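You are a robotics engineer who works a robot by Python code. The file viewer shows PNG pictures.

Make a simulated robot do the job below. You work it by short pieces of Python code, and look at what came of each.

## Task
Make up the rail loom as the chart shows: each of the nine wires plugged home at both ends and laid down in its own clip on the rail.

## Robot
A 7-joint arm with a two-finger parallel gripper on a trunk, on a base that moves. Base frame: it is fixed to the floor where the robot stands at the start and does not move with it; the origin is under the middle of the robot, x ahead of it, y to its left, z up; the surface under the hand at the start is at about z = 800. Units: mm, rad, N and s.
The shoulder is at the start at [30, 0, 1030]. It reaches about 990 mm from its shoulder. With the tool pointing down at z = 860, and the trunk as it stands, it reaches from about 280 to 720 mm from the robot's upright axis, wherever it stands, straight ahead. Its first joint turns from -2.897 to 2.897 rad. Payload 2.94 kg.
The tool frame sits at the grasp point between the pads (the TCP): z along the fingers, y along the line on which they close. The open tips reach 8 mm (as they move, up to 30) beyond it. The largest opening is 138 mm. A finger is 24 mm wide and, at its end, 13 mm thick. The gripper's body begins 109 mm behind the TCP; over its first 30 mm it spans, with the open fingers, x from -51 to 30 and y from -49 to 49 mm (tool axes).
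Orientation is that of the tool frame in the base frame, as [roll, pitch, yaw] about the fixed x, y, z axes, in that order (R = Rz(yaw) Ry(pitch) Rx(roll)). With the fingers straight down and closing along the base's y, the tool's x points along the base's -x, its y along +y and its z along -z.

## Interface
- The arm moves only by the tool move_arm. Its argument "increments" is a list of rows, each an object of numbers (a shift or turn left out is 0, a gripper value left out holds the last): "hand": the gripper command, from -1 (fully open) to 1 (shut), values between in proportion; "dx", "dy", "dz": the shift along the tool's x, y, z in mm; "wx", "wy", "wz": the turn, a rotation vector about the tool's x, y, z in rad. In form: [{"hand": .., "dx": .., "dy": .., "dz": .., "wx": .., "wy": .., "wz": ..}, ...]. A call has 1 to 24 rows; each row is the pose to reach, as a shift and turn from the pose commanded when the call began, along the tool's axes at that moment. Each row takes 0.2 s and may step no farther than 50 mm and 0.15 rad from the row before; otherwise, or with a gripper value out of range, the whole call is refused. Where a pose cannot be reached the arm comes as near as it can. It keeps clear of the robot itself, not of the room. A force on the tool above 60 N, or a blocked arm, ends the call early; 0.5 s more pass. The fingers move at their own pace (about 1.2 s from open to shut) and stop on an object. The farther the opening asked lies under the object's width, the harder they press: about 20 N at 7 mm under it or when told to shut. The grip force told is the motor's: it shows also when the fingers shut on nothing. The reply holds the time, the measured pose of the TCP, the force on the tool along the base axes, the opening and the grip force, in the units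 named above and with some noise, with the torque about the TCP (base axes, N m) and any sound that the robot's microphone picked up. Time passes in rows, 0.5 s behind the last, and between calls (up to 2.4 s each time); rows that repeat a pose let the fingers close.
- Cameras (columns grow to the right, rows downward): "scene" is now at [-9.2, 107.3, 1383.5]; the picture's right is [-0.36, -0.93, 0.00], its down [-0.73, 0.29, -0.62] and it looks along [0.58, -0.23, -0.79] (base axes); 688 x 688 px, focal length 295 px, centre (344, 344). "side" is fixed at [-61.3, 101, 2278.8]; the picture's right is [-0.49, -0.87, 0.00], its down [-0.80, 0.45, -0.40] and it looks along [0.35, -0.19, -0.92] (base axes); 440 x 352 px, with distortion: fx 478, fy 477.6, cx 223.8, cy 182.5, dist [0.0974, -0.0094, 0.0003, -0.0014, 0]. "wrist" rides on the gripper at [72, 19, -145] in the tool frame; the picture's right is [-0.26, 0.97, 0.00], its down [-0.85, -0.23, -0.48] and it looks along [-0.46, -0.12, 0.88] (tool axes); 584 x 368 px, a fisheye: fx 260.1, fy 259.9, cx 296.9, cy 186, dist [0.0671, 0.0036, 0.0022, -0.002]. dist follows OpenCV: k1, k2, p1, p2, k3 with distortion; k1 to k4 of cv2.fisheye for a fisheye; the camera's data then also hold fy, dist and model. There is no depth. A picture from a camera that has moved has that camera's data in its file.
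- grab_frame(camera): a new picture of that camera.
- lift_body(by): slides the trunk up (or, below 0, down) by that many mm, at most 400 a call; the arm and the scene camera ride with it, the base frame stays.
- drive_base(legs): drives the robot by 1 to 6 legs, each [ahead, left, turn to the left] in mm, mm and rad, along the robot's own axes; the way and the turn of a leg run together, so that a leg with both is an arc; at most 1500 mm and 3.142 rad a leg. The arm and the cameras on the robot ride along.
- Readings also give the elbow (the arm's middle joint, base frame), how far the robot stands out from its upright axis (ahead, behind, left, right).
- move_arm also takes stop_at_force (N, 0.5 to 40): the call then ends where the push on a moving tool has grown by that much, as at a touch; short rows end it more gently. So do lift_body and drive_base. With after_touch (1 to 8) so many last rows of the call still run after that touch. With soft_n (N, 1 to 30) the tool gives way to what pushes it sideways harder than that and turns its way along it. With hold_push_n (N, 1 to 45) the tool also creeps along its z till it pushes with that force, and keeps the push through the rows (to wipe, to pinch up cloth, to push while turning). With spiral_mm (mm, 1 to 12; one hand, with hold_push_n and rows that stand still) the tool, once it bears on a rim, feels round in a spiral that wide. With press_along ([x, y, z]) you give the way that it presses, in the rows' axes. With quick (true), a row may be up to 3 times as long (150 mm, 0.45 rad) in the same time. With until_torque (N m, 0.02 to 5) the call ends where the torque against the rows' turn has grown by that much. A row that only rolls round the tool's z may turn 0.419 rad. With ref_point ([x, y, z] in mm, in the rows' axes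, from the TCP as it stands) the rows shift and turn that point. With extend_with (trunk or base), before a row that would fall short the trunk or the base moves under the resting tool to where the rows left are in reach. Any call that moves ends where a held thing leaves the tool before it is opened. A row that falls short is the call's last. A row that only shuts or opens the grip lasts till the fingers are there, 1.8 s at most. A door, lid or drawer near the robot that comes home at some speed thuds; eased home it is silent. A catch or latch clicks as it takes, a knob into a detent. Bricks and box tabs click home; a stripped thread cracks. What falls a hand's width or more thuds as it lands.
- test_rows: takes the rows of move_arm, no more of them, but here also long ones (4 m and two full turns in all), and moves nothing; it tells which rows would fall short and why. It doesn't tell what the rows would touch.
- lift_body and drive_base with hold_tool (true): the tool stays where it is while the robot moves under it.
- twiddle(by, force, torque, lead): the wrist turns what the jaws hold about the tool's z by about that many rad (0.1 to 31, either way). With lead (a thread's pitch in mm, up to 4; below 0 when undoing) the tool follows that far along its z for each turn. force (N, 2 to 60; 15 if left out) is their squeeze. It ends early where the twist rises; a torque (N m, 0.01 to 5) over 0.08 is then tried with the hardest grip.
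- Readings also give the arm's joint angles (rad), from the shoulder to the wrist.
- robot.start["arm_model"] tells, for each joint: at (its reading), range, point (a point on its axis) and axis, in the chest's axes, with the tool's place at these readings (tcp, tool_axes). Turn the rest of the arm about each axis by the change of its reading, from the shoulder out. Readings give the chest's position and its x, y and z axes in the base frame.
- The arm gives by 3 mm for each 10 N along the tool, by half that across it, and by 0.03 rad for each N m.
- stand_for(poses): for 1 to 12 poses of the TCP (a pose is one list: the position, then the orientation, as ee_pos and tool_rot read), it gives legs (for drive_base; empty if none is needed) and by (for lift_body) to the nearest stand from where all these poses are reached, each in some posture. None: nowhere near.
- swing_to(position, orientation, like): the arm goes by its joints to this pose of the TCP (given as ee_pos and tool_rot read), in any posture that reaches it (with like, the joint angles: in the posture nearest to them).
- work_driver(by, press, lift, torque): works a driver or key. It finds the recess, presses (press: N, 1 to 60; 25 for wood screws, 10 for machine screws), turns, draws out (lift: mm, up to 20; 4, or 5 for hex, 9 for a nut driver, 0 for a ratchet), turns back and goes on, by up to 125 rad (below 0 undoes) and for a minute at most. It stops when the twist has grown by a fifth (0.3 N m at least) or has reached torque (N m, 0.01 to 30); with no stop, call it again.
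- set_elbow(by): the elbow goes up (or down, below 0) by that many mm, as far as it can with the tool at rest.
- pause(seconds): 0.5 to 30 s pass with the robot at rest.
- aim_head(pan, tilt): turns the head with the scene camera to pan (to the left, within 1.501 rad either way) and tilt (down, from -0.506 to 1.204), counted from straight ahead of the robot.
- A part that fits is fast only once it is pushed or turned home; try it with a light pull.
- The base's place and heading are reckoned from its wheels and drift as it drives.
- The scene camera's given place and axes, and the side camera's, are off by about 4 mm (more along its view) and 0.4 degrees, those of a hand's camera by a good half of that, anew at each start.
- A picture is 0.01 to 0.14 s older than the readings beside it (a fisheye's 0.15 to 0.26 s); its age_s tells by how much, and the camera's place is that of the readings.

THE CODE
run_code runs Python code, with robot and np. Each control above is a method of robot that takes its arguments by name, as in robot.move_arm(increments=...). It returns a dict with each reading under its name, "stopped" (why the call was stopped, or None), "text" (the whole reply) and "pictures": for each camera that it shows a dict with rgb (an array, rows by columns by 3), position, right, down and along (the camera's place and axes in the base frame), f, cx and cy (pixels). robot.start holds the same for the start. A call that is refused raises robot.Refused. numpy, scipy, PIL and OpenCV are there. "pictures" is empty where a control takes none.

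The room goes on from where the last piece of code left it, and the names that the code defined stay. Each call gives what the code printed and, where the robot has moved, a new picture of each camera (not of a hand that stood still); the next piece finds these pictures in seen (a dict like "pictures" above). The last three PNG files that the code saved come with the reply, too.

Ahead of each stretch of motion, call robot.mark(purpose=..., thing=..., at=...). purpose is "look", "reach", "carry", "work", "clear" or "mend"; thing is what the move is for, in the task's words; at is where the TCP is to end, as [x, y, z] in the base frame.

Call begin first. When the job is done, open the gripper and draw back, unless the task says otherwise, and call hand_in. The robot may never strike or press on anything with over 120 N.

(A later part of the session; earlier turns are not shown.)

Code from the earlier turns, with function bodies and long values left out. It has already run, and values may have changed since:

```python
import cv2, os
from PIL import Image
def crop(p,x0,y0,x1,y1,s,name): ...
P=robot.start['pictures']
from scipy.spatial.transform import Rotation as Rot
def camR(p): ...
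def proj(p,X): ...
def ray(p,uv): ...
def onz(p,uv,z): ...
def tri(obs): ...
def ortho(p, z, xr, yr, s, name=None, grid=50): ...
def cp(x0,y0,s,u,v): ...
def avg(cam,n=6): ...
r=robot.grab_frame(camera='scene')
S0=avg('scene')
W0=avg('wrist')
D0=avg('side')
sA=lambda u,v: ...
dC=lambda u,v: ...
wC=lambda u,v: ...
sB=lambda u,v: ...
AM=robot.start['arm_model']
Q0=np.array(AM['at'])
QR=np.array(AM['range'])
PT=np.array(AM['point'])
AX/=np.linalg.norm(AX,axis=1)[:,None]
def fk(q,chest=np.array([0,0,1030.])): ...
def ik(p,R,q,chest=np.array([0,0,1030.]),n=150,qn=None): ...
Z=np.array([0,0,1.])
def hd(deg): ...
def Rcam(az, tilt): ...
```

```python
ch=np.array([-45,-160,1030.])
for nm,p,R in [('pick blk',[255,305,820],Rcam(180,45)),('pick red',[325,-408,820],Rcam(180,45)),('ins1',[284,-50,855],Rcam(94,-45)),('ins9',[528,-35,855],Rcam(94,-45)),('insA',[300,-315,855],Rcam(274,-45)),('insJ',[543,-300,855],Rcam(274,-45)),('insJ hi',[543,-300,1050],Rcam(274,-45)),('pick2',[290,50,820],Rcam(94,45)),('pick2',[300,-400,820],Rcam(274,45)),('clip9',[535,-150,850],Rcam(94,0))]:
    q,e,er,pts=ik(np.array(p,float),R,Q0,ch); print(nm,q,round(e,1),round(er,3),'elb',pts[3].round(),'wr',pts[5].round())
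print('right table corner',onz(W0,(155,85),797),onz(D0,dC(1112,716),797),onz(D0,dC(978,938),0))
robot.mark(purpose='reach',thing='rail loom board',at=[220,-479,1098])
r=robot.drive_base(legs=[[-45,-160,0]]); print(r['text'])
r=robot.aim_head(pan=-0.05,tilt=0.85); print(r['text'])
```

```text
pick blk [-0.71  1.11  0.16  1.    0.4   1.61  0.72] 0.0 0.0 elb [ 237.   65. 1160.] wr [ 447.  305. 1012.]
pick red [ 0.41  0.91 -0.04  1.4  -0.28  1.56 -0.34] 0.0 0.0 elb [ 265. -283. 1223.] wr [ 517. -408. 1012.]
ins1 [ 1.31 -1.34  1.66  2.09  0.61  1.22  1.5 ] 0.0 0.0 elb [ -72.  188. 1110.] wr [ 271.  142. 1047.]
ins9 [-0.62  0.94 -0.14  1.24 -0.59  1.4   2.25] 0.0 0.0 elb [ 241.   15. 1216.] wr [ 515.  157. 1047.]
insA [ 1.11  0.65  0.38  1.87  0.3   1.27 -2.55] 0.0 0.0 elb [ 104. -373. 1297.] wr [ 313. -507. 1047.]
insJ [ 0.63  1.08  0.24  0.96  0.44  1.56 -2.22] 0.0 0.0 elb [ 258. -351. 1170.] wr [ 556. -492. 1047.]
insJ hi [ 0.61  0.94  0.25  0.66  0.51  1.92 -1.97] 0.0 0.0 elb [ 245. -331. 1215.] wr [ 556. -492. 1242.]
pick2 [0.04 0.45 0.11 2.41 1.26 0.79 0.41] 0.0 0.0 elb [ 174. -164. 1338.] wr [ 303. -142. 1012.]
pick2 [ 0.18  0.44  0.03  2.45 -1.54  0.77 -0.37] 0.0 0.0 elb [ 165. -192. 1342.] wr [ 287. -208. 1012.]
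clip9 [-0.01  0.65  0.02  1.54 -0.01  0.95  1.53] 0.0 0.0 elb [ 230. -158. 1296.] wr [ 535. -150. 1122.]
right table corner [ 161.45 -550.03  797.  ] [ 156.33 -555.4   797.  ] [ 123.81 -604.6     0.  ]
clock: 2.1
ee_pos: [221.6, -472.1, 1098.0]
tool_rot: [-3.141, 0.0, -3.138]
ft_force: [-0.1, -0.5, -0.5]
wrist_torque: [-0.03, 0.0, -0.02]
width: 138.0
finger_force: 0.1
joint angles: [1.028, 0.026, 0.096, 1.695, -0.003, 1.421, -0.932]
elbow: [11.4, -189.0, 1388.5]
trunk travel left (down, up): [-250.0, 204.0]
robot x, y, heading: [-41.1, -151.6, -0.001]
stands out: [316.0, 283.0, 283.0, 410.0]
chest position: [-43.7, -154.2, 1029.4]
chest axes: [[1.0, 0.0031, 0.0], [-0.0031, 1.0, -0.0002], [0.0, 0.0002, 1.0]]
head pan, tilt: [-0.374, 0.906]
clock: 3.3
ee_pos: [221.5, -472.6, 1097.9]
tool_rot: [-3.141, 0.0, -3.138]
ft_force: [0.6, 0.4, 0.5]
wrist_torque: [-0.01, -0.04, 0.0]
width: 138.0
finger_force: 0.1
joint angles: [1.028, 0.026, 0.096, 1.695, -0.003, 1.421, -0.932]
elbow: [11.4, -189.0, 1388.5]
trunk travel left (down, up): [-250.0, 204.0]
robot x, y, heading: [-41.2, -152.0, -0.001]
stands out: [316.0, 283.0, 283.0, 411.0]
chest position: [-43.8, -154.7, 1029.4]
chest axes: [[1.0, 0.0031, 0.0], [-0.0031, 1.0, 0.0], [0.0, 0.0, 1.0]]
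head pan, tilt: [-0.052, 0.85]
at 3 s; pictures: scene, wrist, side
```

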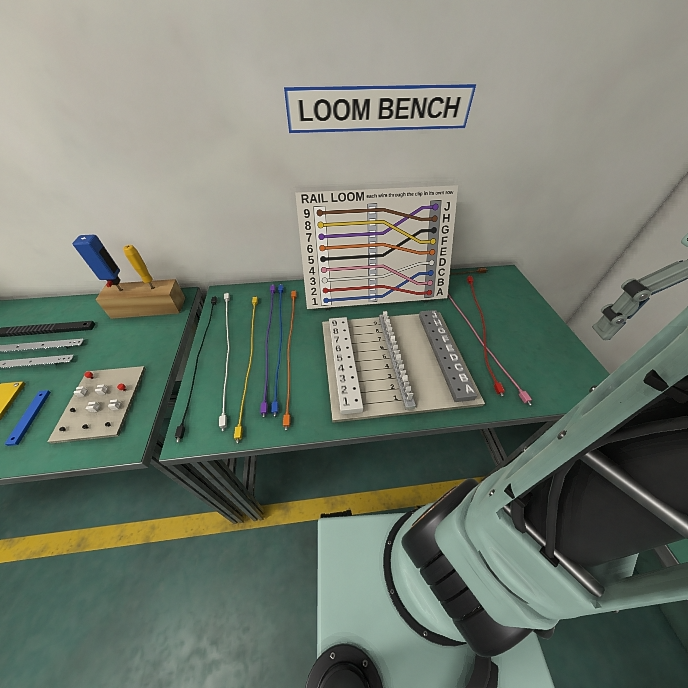

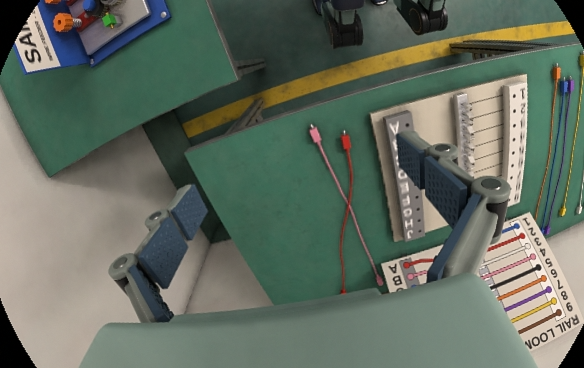

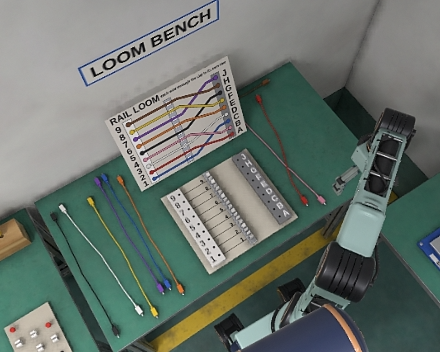

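```python
S1=avg('scene'); W1=avg('wrist'); D1=avg('side')
ortho(S1,803,(200,820),(-700,400),1.4,'a.png')
ortho(W1,803,(200,820),(-700,400),1.4,'b.png')
crop(W1,100,110,520,330,3,'c.png')
ST={'r':r}
def pose(r=None):
    r=r or ST['r']; return np.array(r['ee_pos'],float),Rot.from_euler('xyz',r['tool_rot']).as_matrix()
def w2h(w): return float(np.clip(1-2*w/138.,-1,1))
def brief(r):
    p,R=pose(r); print('t',r['clock'],'p',p,'z',R[:,2],'x',R[:,0],'F',r['ft_force'],'T',r['wrist_torque'],'w',r['width'],'ff',r['finger_force'],'q',np.round(r['joint angles'],2),'stop',r['stopped'])
    known=('clock','ee_pos','tool_rot','ft_force','wrist_torque','width','finger_force','joint angles','elbow','trunk travel','robot x','stands out','chest','head pan')
    for l in r['text'].split('\n'):
        if not l.startswith(known): print('   >>',l)
from scipy.interpolate import PchipInterpolator
from scipy.spatial.transform import Slerp
def plan(wps,v=42,w=0.14,start=None,ease=True,smooth=0.25):
    # wps: list of (p,R,width or None); returns list of (p,R,width)
    p0,R0=start or pose(); ps=[p0]+[np.array(a[0],float) for a in wps]; Rs=[R0]+[a[1] for a in wps]
    ws=[ST.get('w',138)]
    for a in wps: ws.append(a[2] if len(a)>2 and a[2] is not None else ws[-1])
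    d=[max(np.linalg.norm(ps[i+1]-ps[i])/v,Rot.from_matrix(Rs[i].T@Rs[i+1]).magnitude()/w,1e-3) for i in range(len(wps))]
    s=np.r_[0,np.cumsum(d)]; pi=PchipInterpolator(s,np.array(ps)); sl=Slerp(s,Rot.from_matrix(np.array(Rs)))
    u=np.linspace(0,s[-1],600); PP=pi(u); RR=sl(u)
    c=np.r_[0,np.cumsum(np.maximum(np.maximum(np.linalg.norm(np.diff(PP,axis=0),axis=1)/v,(RR[:-1].inv()*RR[1:]).magnitude()/w),1e-9))]
    L=c[-1]; n=max(1,int(np.ceil(L+(1.0 if ease and L>1.5 else 0))))
    st=np.ones(n)
    if ease and n>=3: st[0]=st[-1]=0.5
    t=np.interp(np.cumsum(st)/st.sum()*L,c,u); t[-1]=s[-1]
    return [(pi(x),sl(x).as_matrix(),float(np.interp(x,s,ws))) for x in t]
def torows(tr,start):
    p0,R0=start; rows=[]
    for p,R,w in tr:
        d=R0.T@(p-p0); rv=Rot.from_matrix(R0.T@R).as_rotvec()
        rows.append(dict(dx=float(d[0]),dy=float(d[1]),dz=float(d[2]),wx=float(rv[0]),wy=float(rv[1]),wz=float(rv[2]),hand=w2h(w)))
    return rows
def run(tr,start=None,quiet=False,**kw):
    start=start or pose(); k=int(np.ceil(len(tr)/24)); m=int(np.ceil(len(tr)/k))
    for i in range(0,len(tr),m):
        ch=tr[i:i+m]; r=robot.move_arm(increments=torows(ch,start),**kw); ST['r']=r; ST['w']=ch[-1][2]; start=(ch[-1][0],ch[-1][1])
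        if r['stopped']: break
    if not quiet or r['stopped']: brief(r)
    return r
def go(wps,v=42,w=0.14,**kw): return run(plan(wps,v,w),**kw)
def simq(tr,q=None,every=4):
    q=np.array(ST['r']['joint angles']) if q is None else q; ch=np.array(ST['r']['chest position'])
    for i,(p,R,w) in enumerate(tr):
        q,e,er,pts=ik(p,R,q,ch,n=12)
        if i%every==0 or i==len(tr)-1 or e>3: print(i,p.round(),q,round(e,1),round(er,3),'wr',pts[5].round())
    return q
print(robot.grab_frame(camera='wrist')['pictures']['wrist']['position'])
p,R=pose(); print(R.T@(W1['position']-p), camR(W1)@R)
```

```text
[ 150.8 -452.4 1243.9]
[  70.63   20.37 -146.01] [[-0.26  0.96  0.  ]
 [-0.85 -0.23 -0.48]
 [-0.46 -0.13  0.88]]
at 3 s; pictures: a.png, b.png, c.png
```

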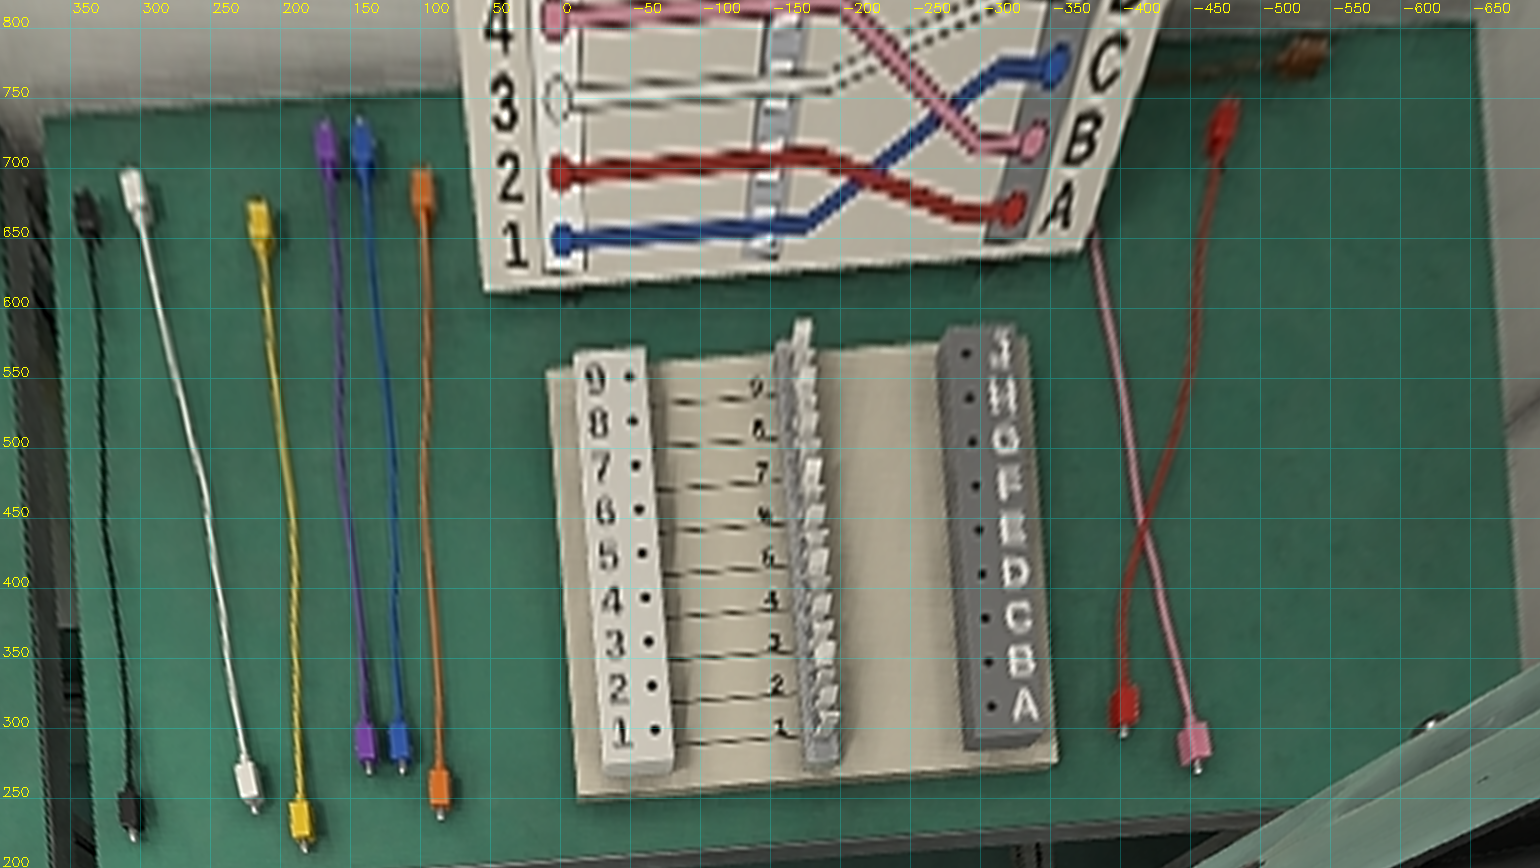

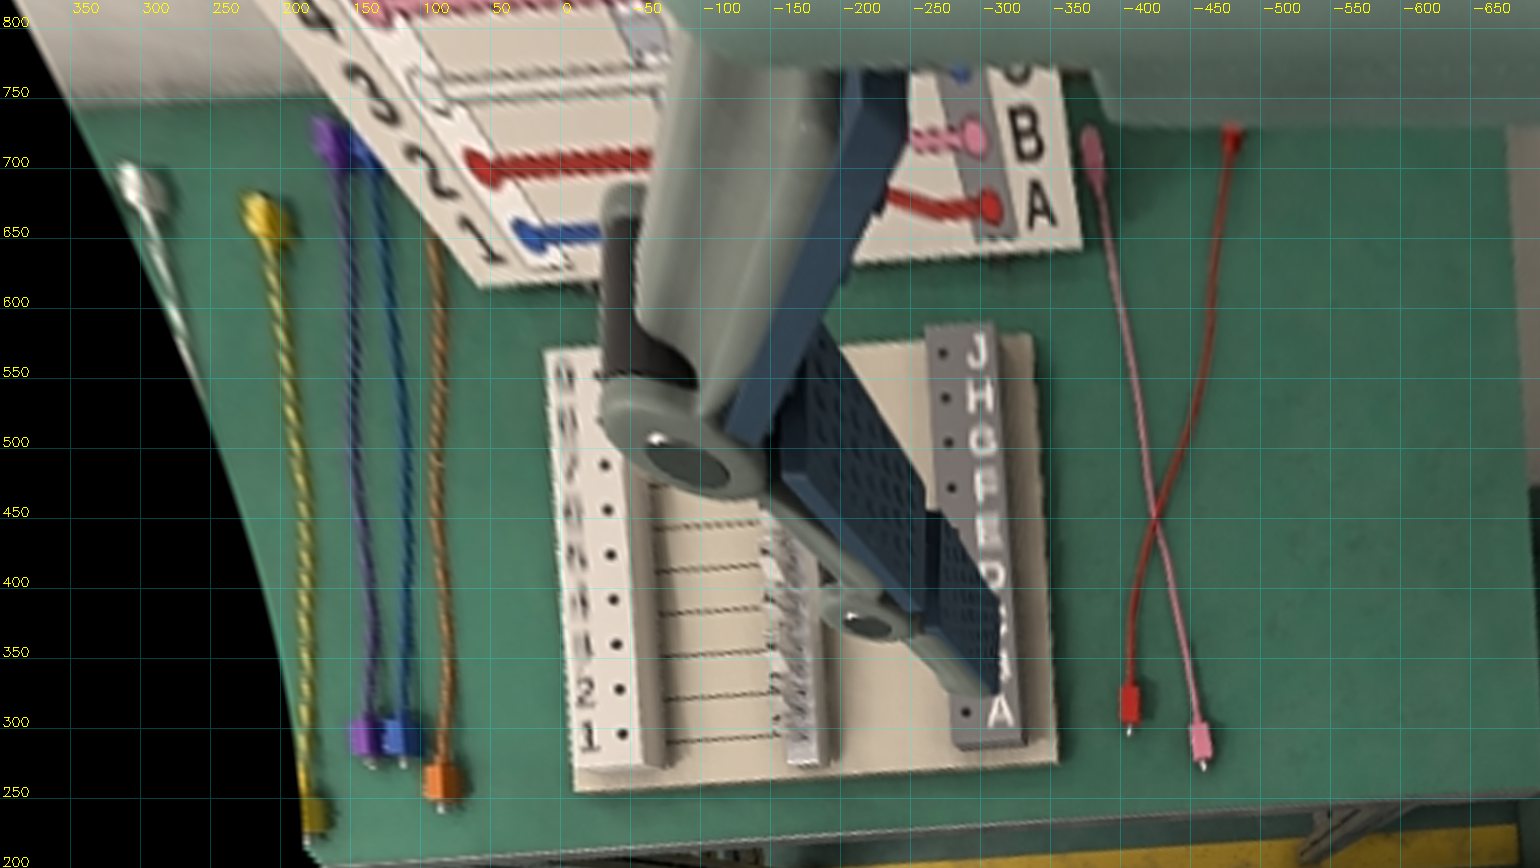

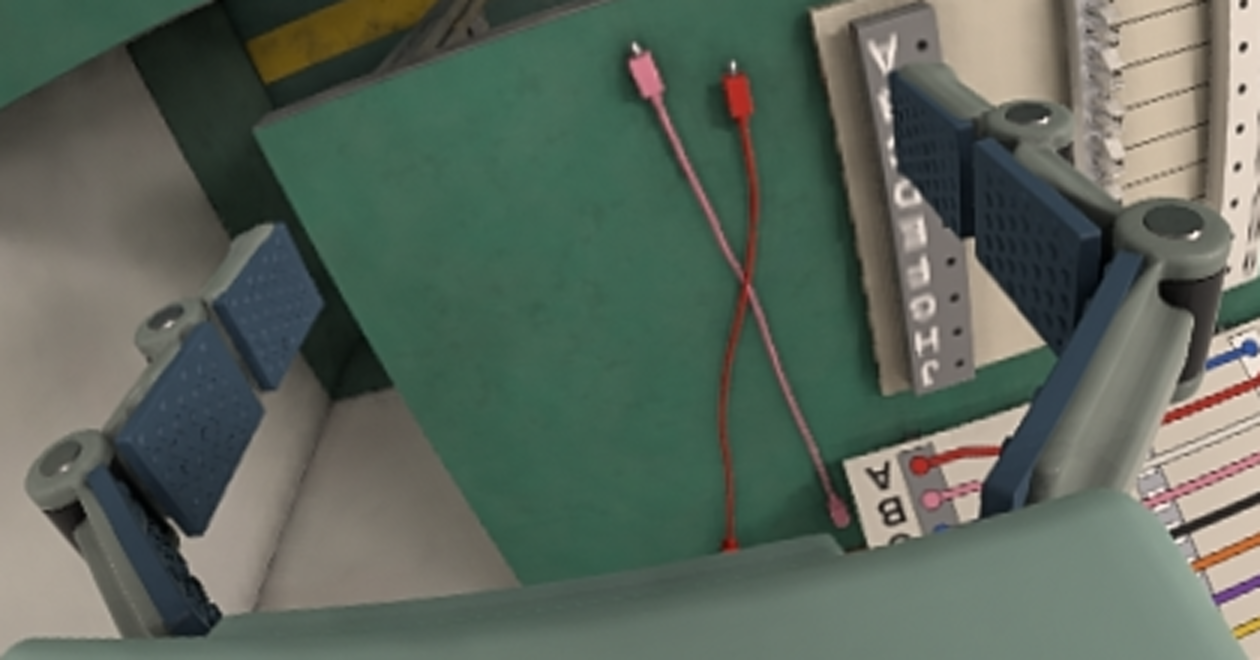

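```python
ps=[robot.grab_frame(camera='wrist')['pictures']['wrist'] for i in range(10)]
print(np.array([q['position'] for q in ps])); print(np.array([q['along'] for q in ps])*100)
def toolcam(rgb=None):
    c=dict(W1); c['position']=np.array([72,19,-145.]); p,R=pose(r0); M=camR(W1)@R
    c['right'],c['down'],c['along']=M; c['rgb']=rgb; return c
r0=ST['r']; TC=toolcam()
def onplane(p,uv,n,d):
    r=ray(p,uv); n=np.array(n,float); t=(d-p['position']@n)/(r@n); return np.squeeze(p['position']+r*t[:,None])
c3=lambda u,v:cp(100,110,3,u,v)
for nm,uv in [('R tip front',(892,70)),('R tip back',(893,168)),('R distal base front',(957,128)),('R distal base back',(960,236)),('R mid front',(976,146)),('R mid base front',(1085,240))]:
    print(nm,onplane(TC,c3(*uv),[0,1,0],69),onplane(TC,c3(*uv),[1,0,0],12))
for nm,uv in [('L tip front',(276,224)),('L tip back',(323,302)),('L distal base front',(213,305)),('L distal base back',(273,388)),('L mid base front',(122,433))]:
    print(nm,onplane(TC,c3(*uv),[0,1,0],-69),onplane(TC,c3(*uv),[1,0,0],12))
for nm,uv in [('R joint1',(1027,113)),('R j1 outer',(1070,118)),('R joint2',(1173,222)),('R j2 outer',(1229,230)),('R tip outer',(942,66)),('L j1',(165,317)),('L j2',(62,459))]:
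    print(nm,onplane(TC,c3(*uv),[1,0,0],12))
print(onz(S1,[(499.5,388),(527,396.5)],803))
```

```text
[[ 150.8 -452.4 1243.9]
 [ 150.8 -452.4 1243.9]
 [ 150.8 -452.4 1243.9]
 [ 150.8 -452.4 1243.9]
 [ 150.8 -452.4 1243.9]
 [ 150.8 -452.4 1243.9]
 [ 150.8 -452.4 1243.9]
 [ 150.8 -452.4 1243.9]
 [ 150.8 -452.4 1243.9]
 [ 150.8 -452.4 1243.9]]
[[ 46.09 -12.44 -87.87]
 [ 46.09 -12.44 -87.87]
 [ 46.09 -12.44 -87.87]
 [ 46.09 -12.44 -87.87]
 [ 46.09 -12.44 -87.87]
 [ 46.09 -12.44 -87.87]
 [ 46.09 -12.44 -87.87]
 [ 46.09 -12.44 -87.87]
 [ 46.09 -12.44 -87.87]
 [ 46.09 -12.44 -87.87]]
R tip front [10.95 69.   10.64] [12.   68.14  7.96]
R tip back [-16.15  69.    17.72] [ 12.    53.03 -34.25]
R distal base front [ 10.92  69.   -23.42] [ 12.    68.12 -25.57]
R distal base back [-12.22  69.   -22.4 ] [ 12.    54.62 -57.65]
R mid front [ 10.81  69.   -31.37] [ 12.    68.03 -33.58]
R mid base front [ 12.43  69.   -66.38] [ 12.    69.36 -65.8 ]
L tip front [ 15.2  -69.     0.83] [ 12.   -73.96   9.05]
L tip back [ -8.31 -69.     3.94] [ 12.   -46.75 -33.72]
L distal base front [ 16.24 -69.   -32.9 ] [ 12.   -75.7  -24.37]
L distal base back [ -6.66 -69.   -29.84] [ 12.   -48.13 -57.15]
L mid base front [ 16.93 -69.   -68.69] [ 12.   -76.88 -61.86]
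R joint1 [ 12.    81.51 -26.15]
R j1 outer [ 12.    86.97 -31.72]
R joint2 [ 12.    82.52 -67.22]
R j2 outer [ 12.    88.22 -72.19]
R tip outer [12.   77.88  3.92]
L j1 [ 12.   -88.31 -24.4 ]
L j2 [ 12.   -88.3  -66.35]
[[ 314.05 -404.49  803.  ]
 [ 288.6  -458.11  803.  ]]
at 3 s; pictures: none, as the robot has not moved
```

```python
Rg=Rcam(181,45); pg=np.array([337,-403.5,828.])
tr=plan([(pg-60*Rg[:,2],Rg,34)])
simq(tr)
robot.mark(purpose='reach',thing='red wire, first plug',at=pg.tolist())
r=run(tr)
Wa=avg('wrist',4); Sa=avg('scene',3)
crop(Wa,170,40,420,280,5,'a.png'); crop(Sa,420,230,620,430,5,'b.png')
p,R=pose(); print(R.T@(Wa['position']-p), camR(Wa)@R)
```

```text
0 [ 233. -468. 1082.] [ 0.97  0.07  0.1   1.7  -0.05  1.41 -0.86] 0.0 0.0 wr [ 248. -467. 1353.]
4 [ 323. -428.  952.] [ 0.59  0.54  0.09  1.51 -0.29  1.55 -0.44] 0.0 0.0 wr [ 455. -426. 1190.]
7 [ 379. -403.  870.] [ 0.39  0.96 -0.    1.14 -0.29  1.78 -0.36] 0.0 0.0 wr [ 572. -399. 1063.]
t 5.4 p [ 380.5 -398.7  869.3] z [-0.71 -0.01 -0.71] x [-0.71 -0.02  0.71] F [-0.8, -0.7, -0.3] T [-0.01, 0.0, 0.0] w 34.4 ff 0.0 q [ 0.48  0.97  0.16  1.14 -0.38  1.8  -0.29] stop None
   >> joints allow a turn about the tool's z of: [4.189, -2.967]
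[  71.72   19.2  -143.89] [[-0.26  0.96  0.  ]
 [-0.85 -0.23 -0.48]
 [-0.46 -0.13  0.88]]
at 5 s; pictures: scene, wrist, side, a.png, b.png
```

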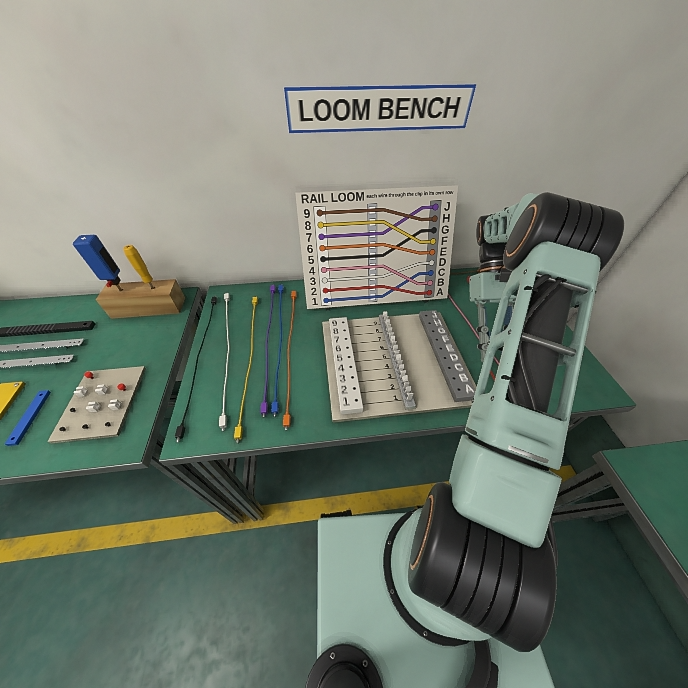

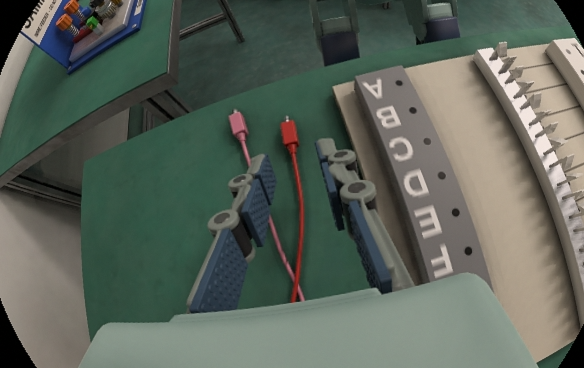

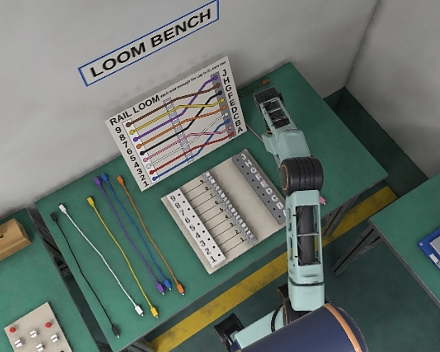

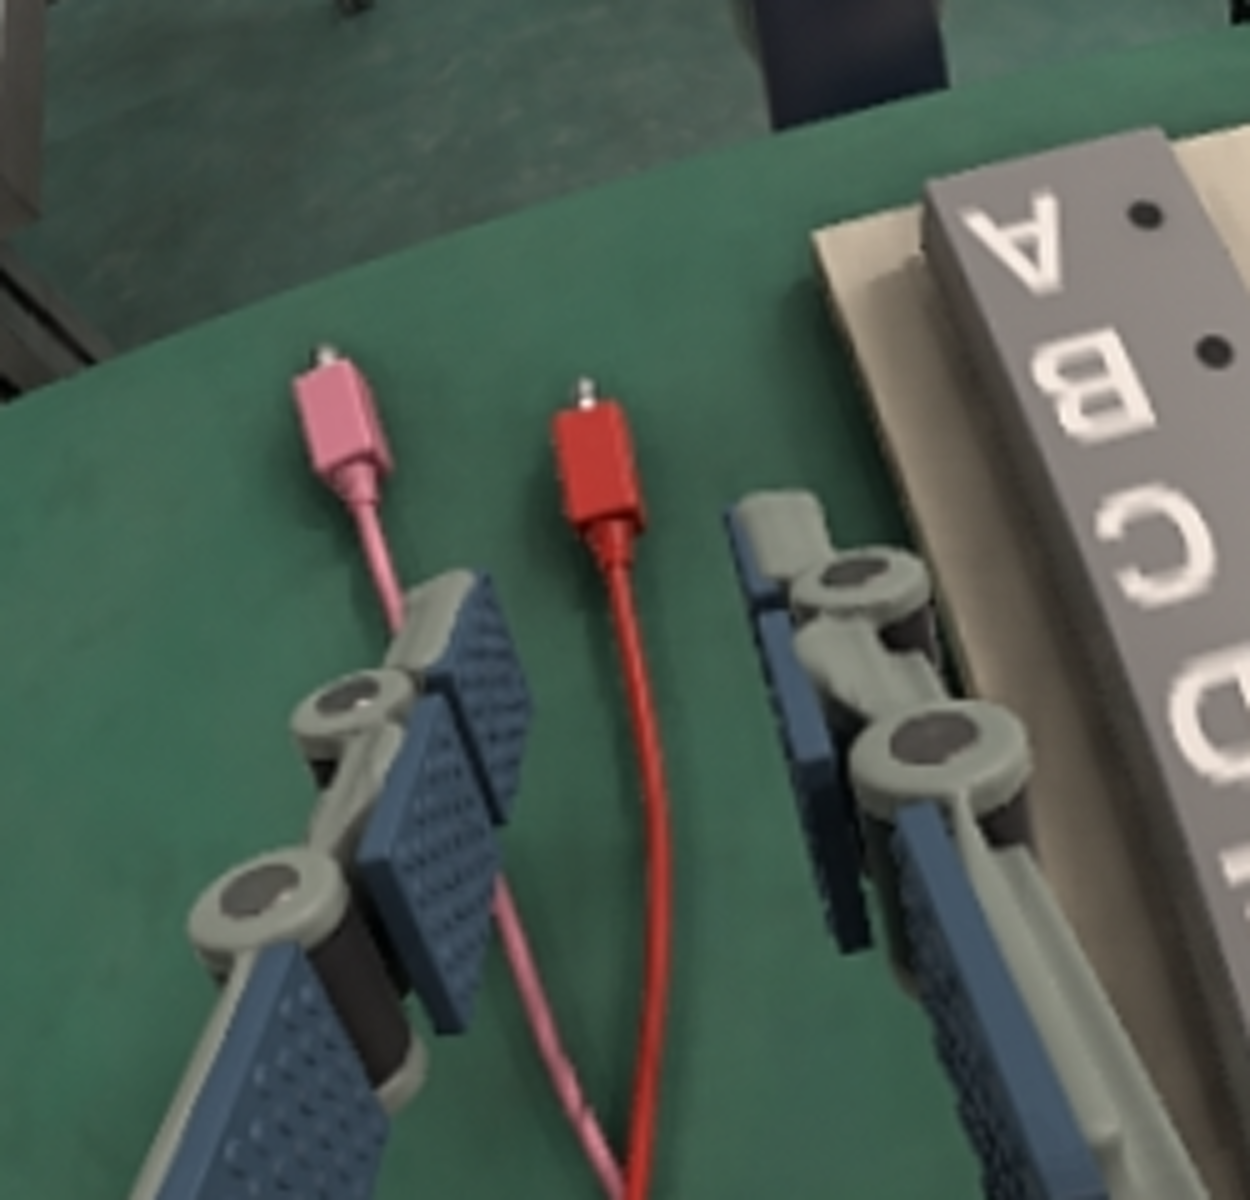

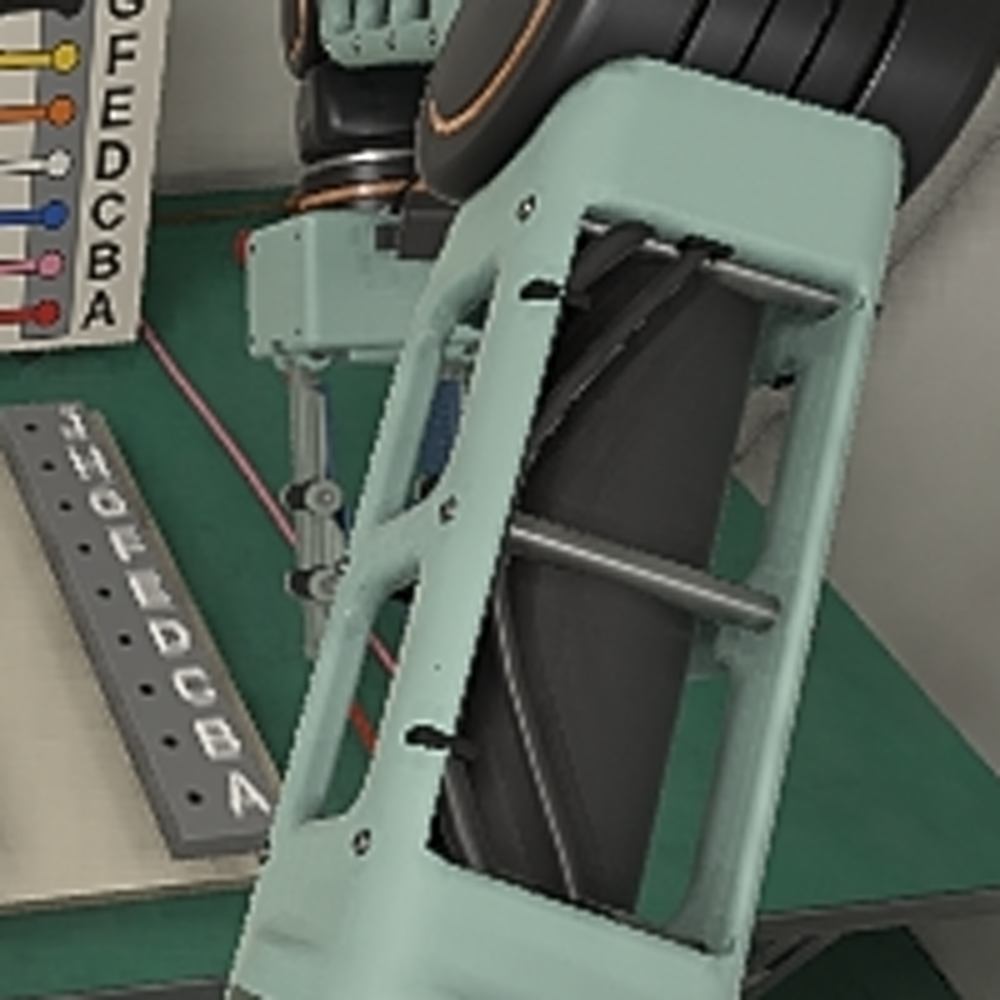

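```python
crop(Wa,460,30,584,260,6,'a.png'); crop(Wa,270,105,315,165,18,'b.png')
c5=lambda u,v:cp(170,40,5,u,v)
def intool(W,r=None):
    p,R=pose(r); c=dict(W); c['position']=R.T@(W['position']-p); c['right'],c['down'],c['along']=camR(W)@R; return c
T=intool(Wa)
for nm,uv,y in [('R tip front',(724,514),17.2),('R distal base front',(752,597),17.2),('L tip front',(489,574),-17.2),('L tip back',(533,702),-17.2),('L distal base front',(446,684),-17.2),('L distal base back',(503,820),-17.2),('R j1',(857,570),30),('L j1',(346,697),-30)]:
    print(nm,onplane(T,c5(*uv),[0,1,0],y),onplane(T,c5(*uv),[1,0,0],12))
def blob(p,uv,rad=5,dark=True):
    g=p['rgb'].astype(float).mean(2); u,v=uv
    for it in range(3):
        u0,v0=int(round(u)),int(round(v)); w=g[v0-rad:v0+rad+1,u0-rad:u0+rad+1]
        if w.shape!=(2*rad+1,2*rad+1): return None
        yy,xx=np.mgrid[-rad:rad+1,-rad:rad+1]; m=xx**2+yy**2<=rad**2+1
        bg=np.percentile(w[m],70); d=np.clip((bg-w)-0.3*(bg-w[m].min()),0,None)*m
        u=u0+(d*xx).sum()/d.sum(); v=v0+(d*yy).sum()/d.sum()
    return np.array([u,v])
hs=[(399,83),(413,110),(427,141),(442,175),(456,212),(468,251)]
sc=lambda u,v:cp(420,230,5,u,v)
ss=[(195,797),(170,741),(147,689),(125,639),(104,593),(84,548)]
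for a,b in zip(hs,ss):
    a=blob(Wa,a,6); b=blob(Sa,sc(*b),3); print(tri([(Wa,a),(Sa,b)]), onz(Wa,a,825))
for z in (808,812): print(z,onz(Wa,[c5(553,416),c5(615,401),c5(570,527),c5(635,512)],z))
print(onz(Wa,[c5(586,380),c5(621,570),c5(640,680)],803))
print(tri([(Wa,c5(593,464)),(W1,c3(738,97)),(S1,(499.5,387.5))]))
```

```text
R tip front [ 39.56  17.2  -51.86] [12.   15.49 26.99]
R distal base front [ 19.43  17.2  -21.26] [12.   16.92 -3.83]
L tip front [ 14.29 -17.2   20.61] [ 12.   -18.65  27.17]
L tip back [ -5.99 -17.2   20.54] [ 12.    -8.77 -17.53]
L distal base front [ 16.79 -17.2  -17.91] [ 12.   -20.37  -6.92]
L distal base back [ -2.7  -17.2  -15.81] [ 12.   -10.01 -41.11]
R j1 [ 9.54 30.    2.41] [12.   29.57 -3.38]
L j1 [ 16.56 -30.   -13.93] [ 12.   -34.07  -3.19]
(array([ 298.72, -297.13,  828.69]), [array([2.1, 0.7]), array([0.9, 0.4])]) [ 294.94 -297.21  825.  ]
(array([ 328.81, -295.06,  828.84]), [array([2.4, 0.9]), array([0.9, 0.5])]) [ 325.46 -295.16  825.  ]
(array([ 358.89, -292.86,  828.31]), [array([2.5, 1. ]), array([0.8, 0.5])]) [ 356.31 -293.19  825.  ]
(array([ 389.09, -290.65,  828.08]), [array([2.3, 1.1]), array([0.7, 0.5])]) [ 387.12 -290.91  825.  ]
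(array([ 419.37, -288.56,  827.87]), [array([2.2, 1.2]), array([0.6, 0.5])]) [ 417.9  -288.73  825.  ]
(array([ 449.84, -286.39,  827.51]), [array([2. , 1.2]), array([0.5, 0.5])]) [ 448.75 -286.56  825.  ]
808 [[ 299.07 -412.98  808.  ]
 [ 299.19 -400.67  808.  ]
 [ 323.31 -413.3   808.  ]
 [ 323.44 -400.92  808.  ]]
812 [[ 301.55 -412.35  812.  ]
 [ 301.67 -400.27  812.  ]
 [ 325.34 -412.66  812.  ]
 [ 325.47 -400.51  812.  ]]
[[ 289.69 -406.05  803.  ]
 [ 331.95 -406.01  803.  ]
 [ 353.9  -406.2   803.  ]]
(array([ 313.86, -405.88,  807.58]), [array([1.6, 2.1]), array([ 0.6, -1.4]), array([ 1.4, -0.5])])
at 5 s; pictures: a.png, b.png
```

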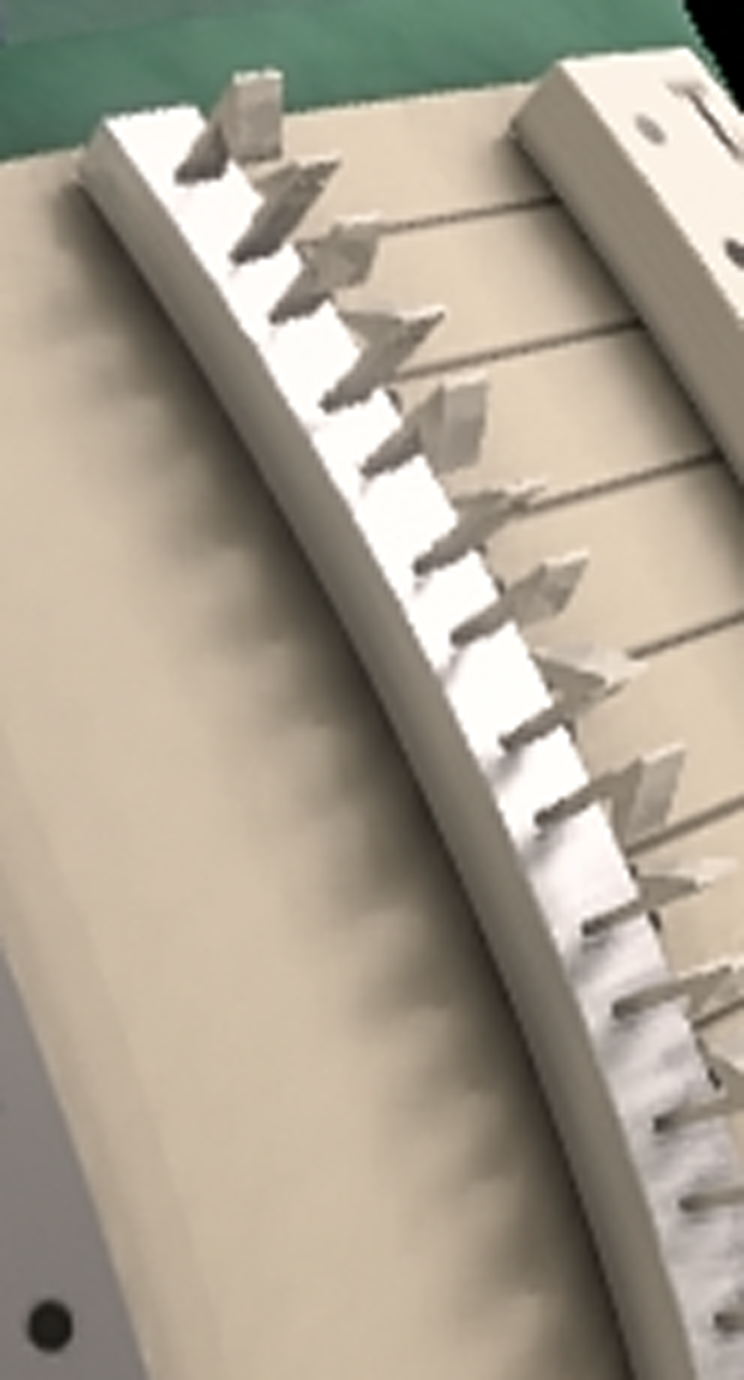

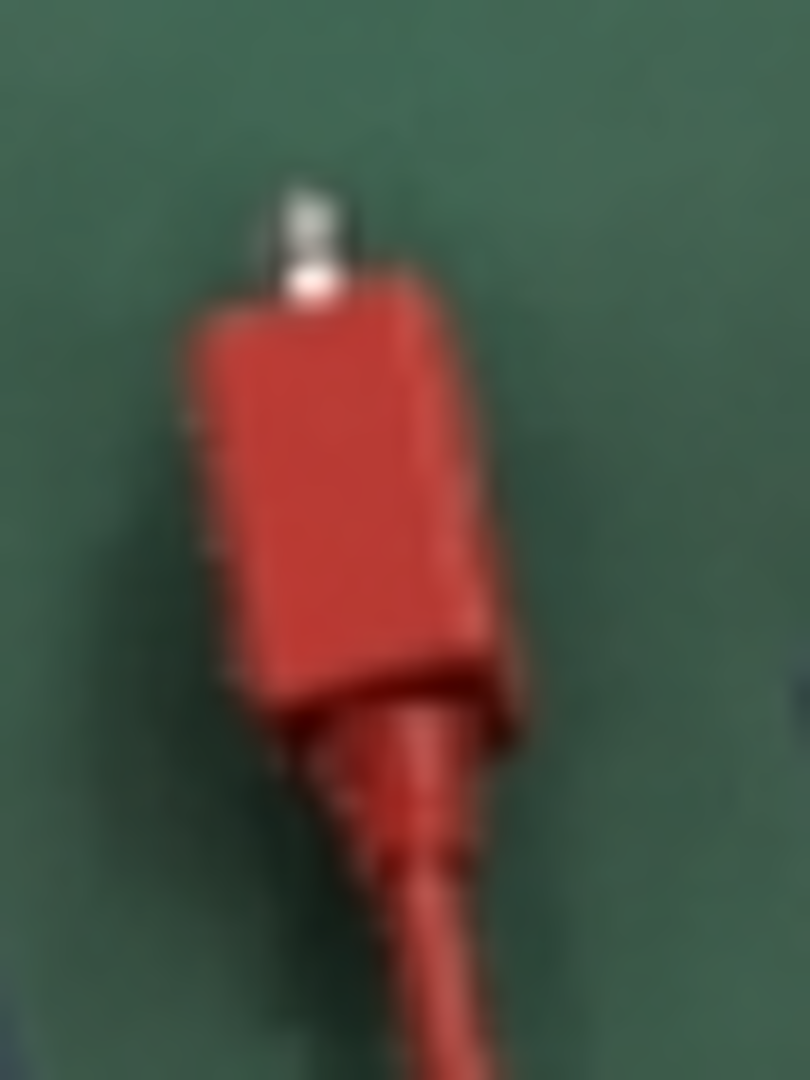

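```python
WL=[('W1',W1),('Wa',Wa)]
Rg=Rcam(179.5,45); pg=np.array([332.5,-404.9,829.])
robot.mark(purpose='reach',thing='red wire, first plug',at=pg.tolist())
r=go([(pg+np.array([16,0,20]),Rg,28),(pg+np.array([0,0,6]),Rg,26)],v=25)
Wb=avg('wrist',3); WL.append(('Wb',Wb))
p,R=pose()
tr=plan([(pg+np.array([0,0,-5]),Rg,26)],v=1.2,ease=False)
r=run(tr,stop_at_force=3)
Wc=avg('wrist',3)
crop(Wb,230,100,370,230,8,'a.png');crop(Wc,230,100,370,230,8,'b.png')
for W in (Wb,Wc): print(W['position'])
p,R=pose(); print(R.T@(Wc['position']-p))
```

```text
t 6.9 p [ 333.3 -407.5  838.2] z [-0.71  0.   -0.71] x [-0.71  0.01  0.71] F [0.2, -0.5, 0.0] T [-0.04, 0.01, 0.02] w 26.0 ff 0.1 q [ 0.55  0.91  0.17  1.35 -0.4   1.65 -0.24] stop None
   >> joints allow a turn about the tool's z of: [4.363, -3.142]
t 9.1 p [ 333.  -408.5  831.3] z [-0.71  0.01 -0.71] x [-0.71  0.    0.71] F [1.4, -0.1, 0.5] T [-0.04, -0.05, 0.0] w 26.0 ff 0.1 q [ 0.55  0.92  0.17  1.36 -0.4   1.63 -0.25] stop stopped in row 8: the force on the tool changed by as much as was asked; the commanded pose now lies on the row's line, as far along as the tool got
   >> joints allow a turn about the tool's z of: [4.363, -3.142]
   >> stopped in row 8: the force on the tool changed by as much as was asked; the commanded pose now lies on the row's line, as far along as the tool got
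[ 385.7 -385.8  991.6]
[ 384.7 -388.2  982.6]
[  70.44   20.91 -143.45]
at 9 s; pictures: scene, wrist, side, a.png, b.png
```

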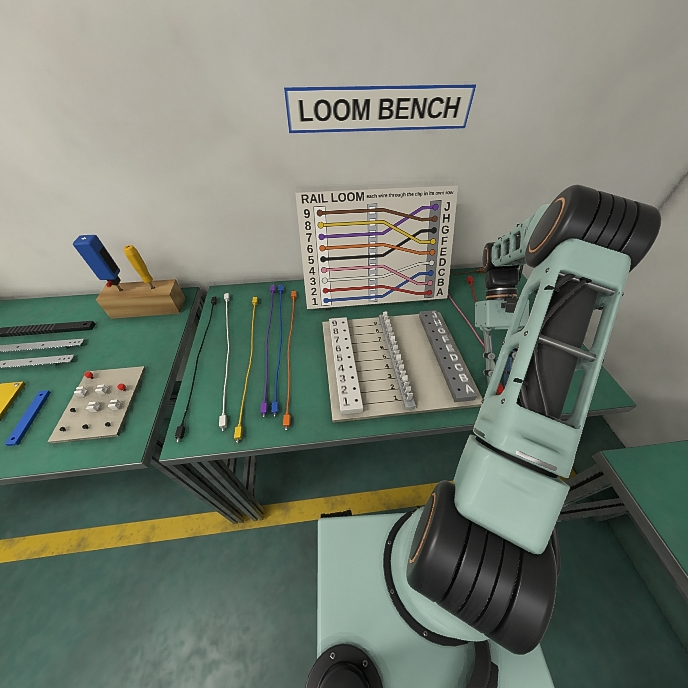

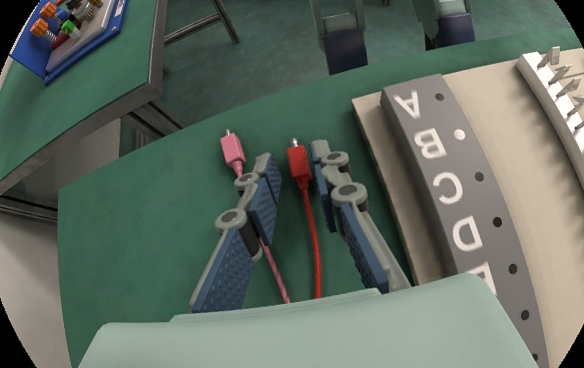

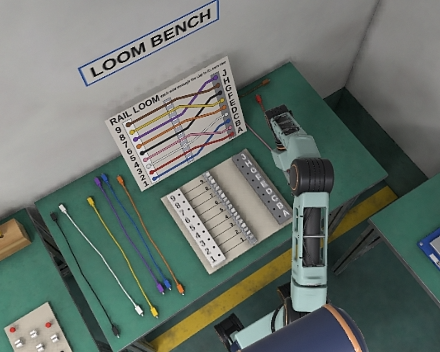

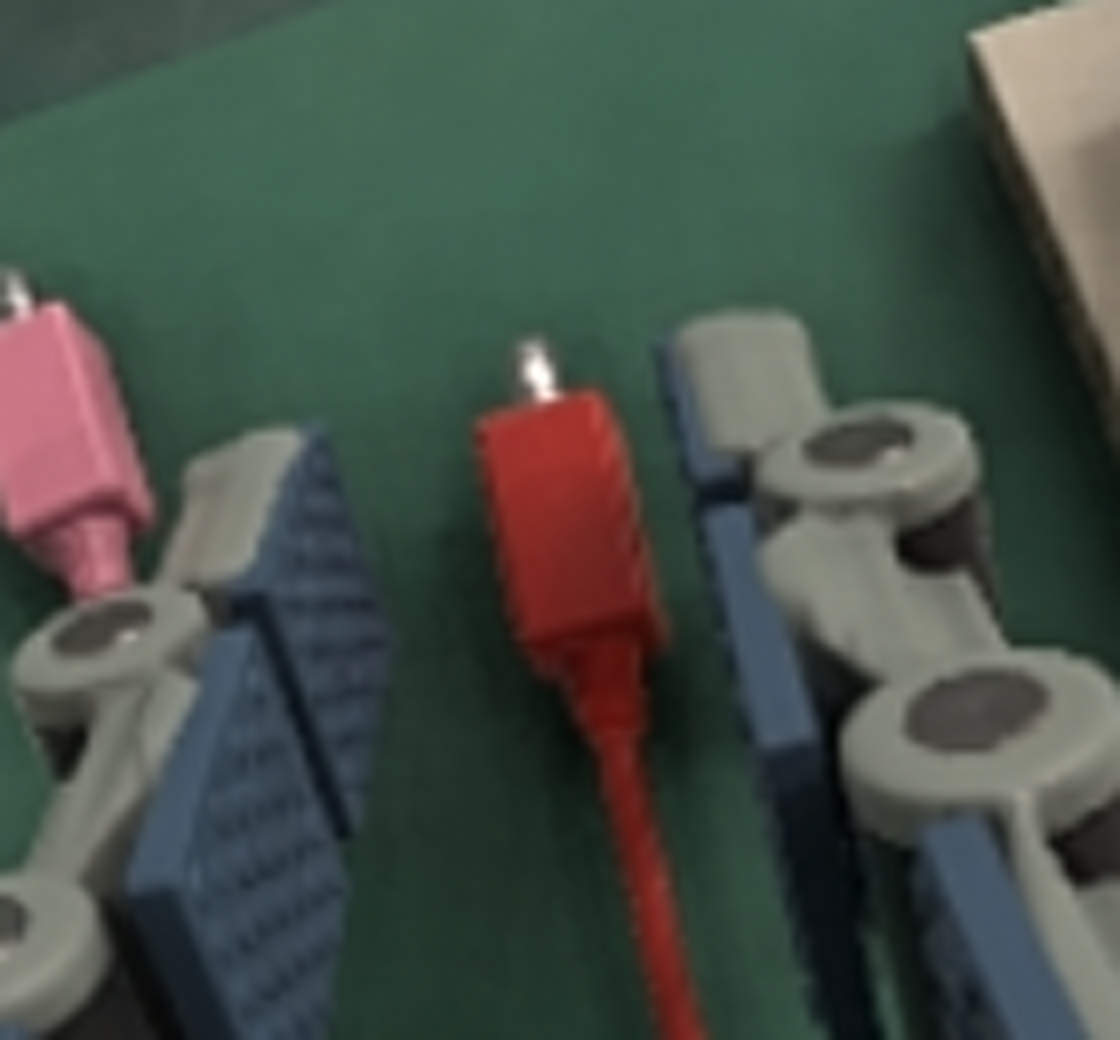

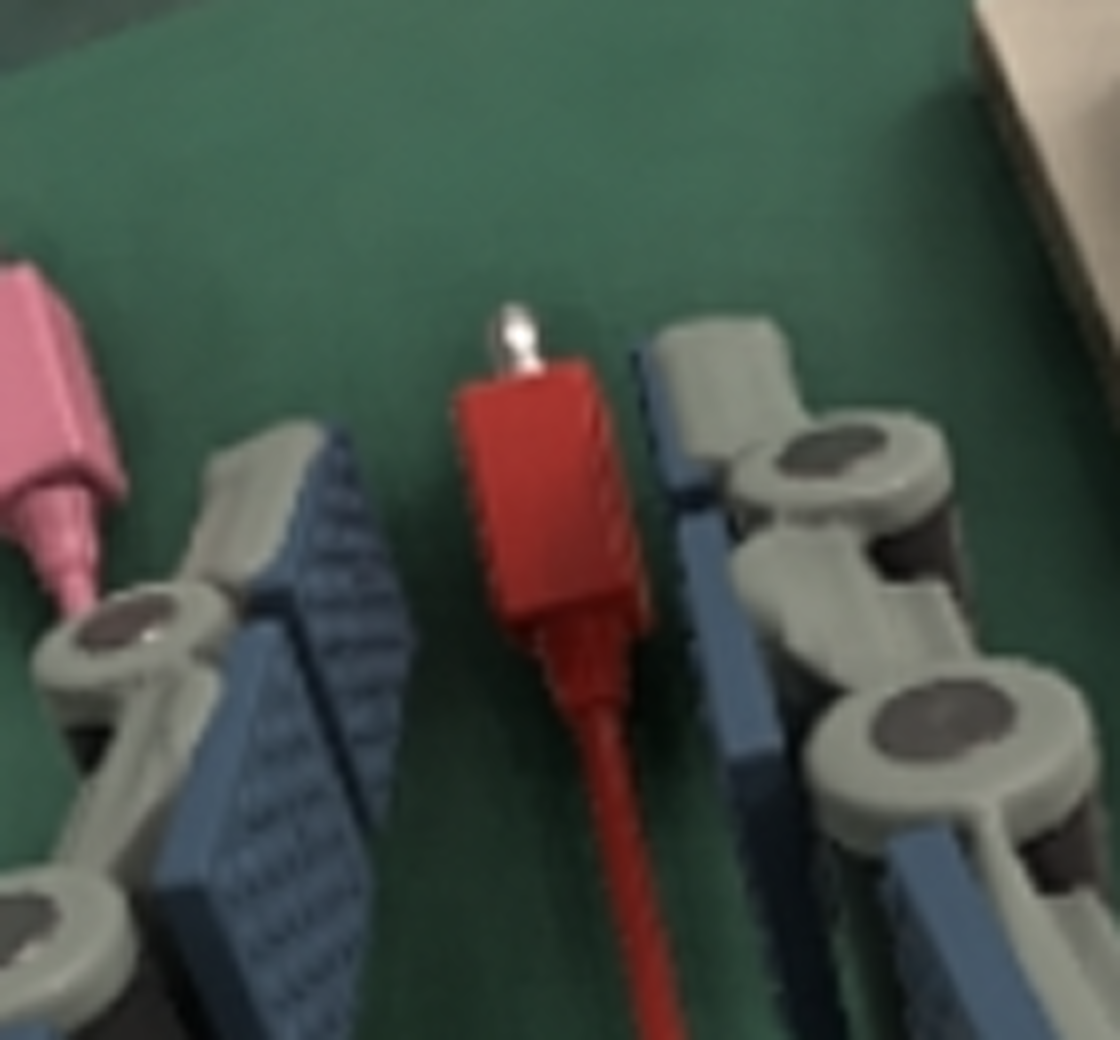

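```python
from scipy.optimize import least_squares
Wc2=seen['wrist']; print(Wc2['position'],Wc2['age_s'],Wc['age_s'],Wb['age_s'])
c8=lambda u,v:cp(230,100,8,u,v)
T=intool(Wc)
for nm,uv,y in [('R tip front',(630,350),13),('L tip front',(347,428),-13),('L tip back',(412,640),-13)]:
    print(nm,onplane(T,c8(*uv),[1,0,0],12 if 'front' in nm else -12))
print('L apex on table',onz(Wc,c8(412,640),800.5))
print(onz(Wc,[c8(455,385),c8(590,358),c8(500,618),c8(628,585)],812)); print(onz(Wc,[c8(512,302),c8(598,712)],806))
BP=np.array([284.4,-62.5,828.5,np.radians(4.0),30.2,236.])
def holes(b=None):
    b=BP if b is None else b
    ex=hd(np.degrees(b[3])); ey=np.cross(Z,ex); L=b[:3]+np.outer(np.arange(9)*b[4],ex)
    return np.r_[L,L-ey*b[5]]
def show(W,X,name,s=2,box=None,col=(255,255,0)):
    x0,y0,x1,y1=box or (0,0,W['rgb'].shape[1],W['rgb'].shape[0])
    im=cv2.resize(W['rgb'][y0:y1,x0:x1],None,fx=s,fy=s,interpolation=cv2.INTER_CUBIC)
    if X is not None:
      for u,v in proj(W,X):
        if abs(u)<2000 and abs(v)<2000: cv2.circle(im,(int(round((u-x0+.5)*s-.5)),int(round((v-y0+.5)*s-.5))),2,col,-1)
    if name: Image.fromarray(im).save(name)
    return im
BP[0]=283; BP[1]=-61.5
ims=[show(W,holes(),None) for W in (W1,Wa)]; Image.fromarray(np.vstack(ims)).save('a.png')
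ims=[show(W,holes(),None) for W in (W0,Wc)]; Image.fromarray(np.vstack(ims)).save('b.png')
show(S1,holes(),'c.png',7,(315,300,490,425));
```

```text
[ 384.7 -388.2  982.6] 0.162 0.162 0.162
R tip front [12.   12.63 27.65]
L tip front [ 12.   -12.84  26.03]
L tip back [-12.   -14.4   31.63]
L apex on table [ 319.07 -422.74  800.5 ]
[[ 300.02 -412.41  812.  ]
 [ 300.79 -399.76  812.  ]
 [ 323.19 -412.47  812.  ]
 [ 323.04 -400.83  812.  ]]
[[ 289.95 -406.3   806.  ]
 [ 331.87 -406.3   806.  ]]
at 9 s; pictures: a.png, b.png, c.png
```

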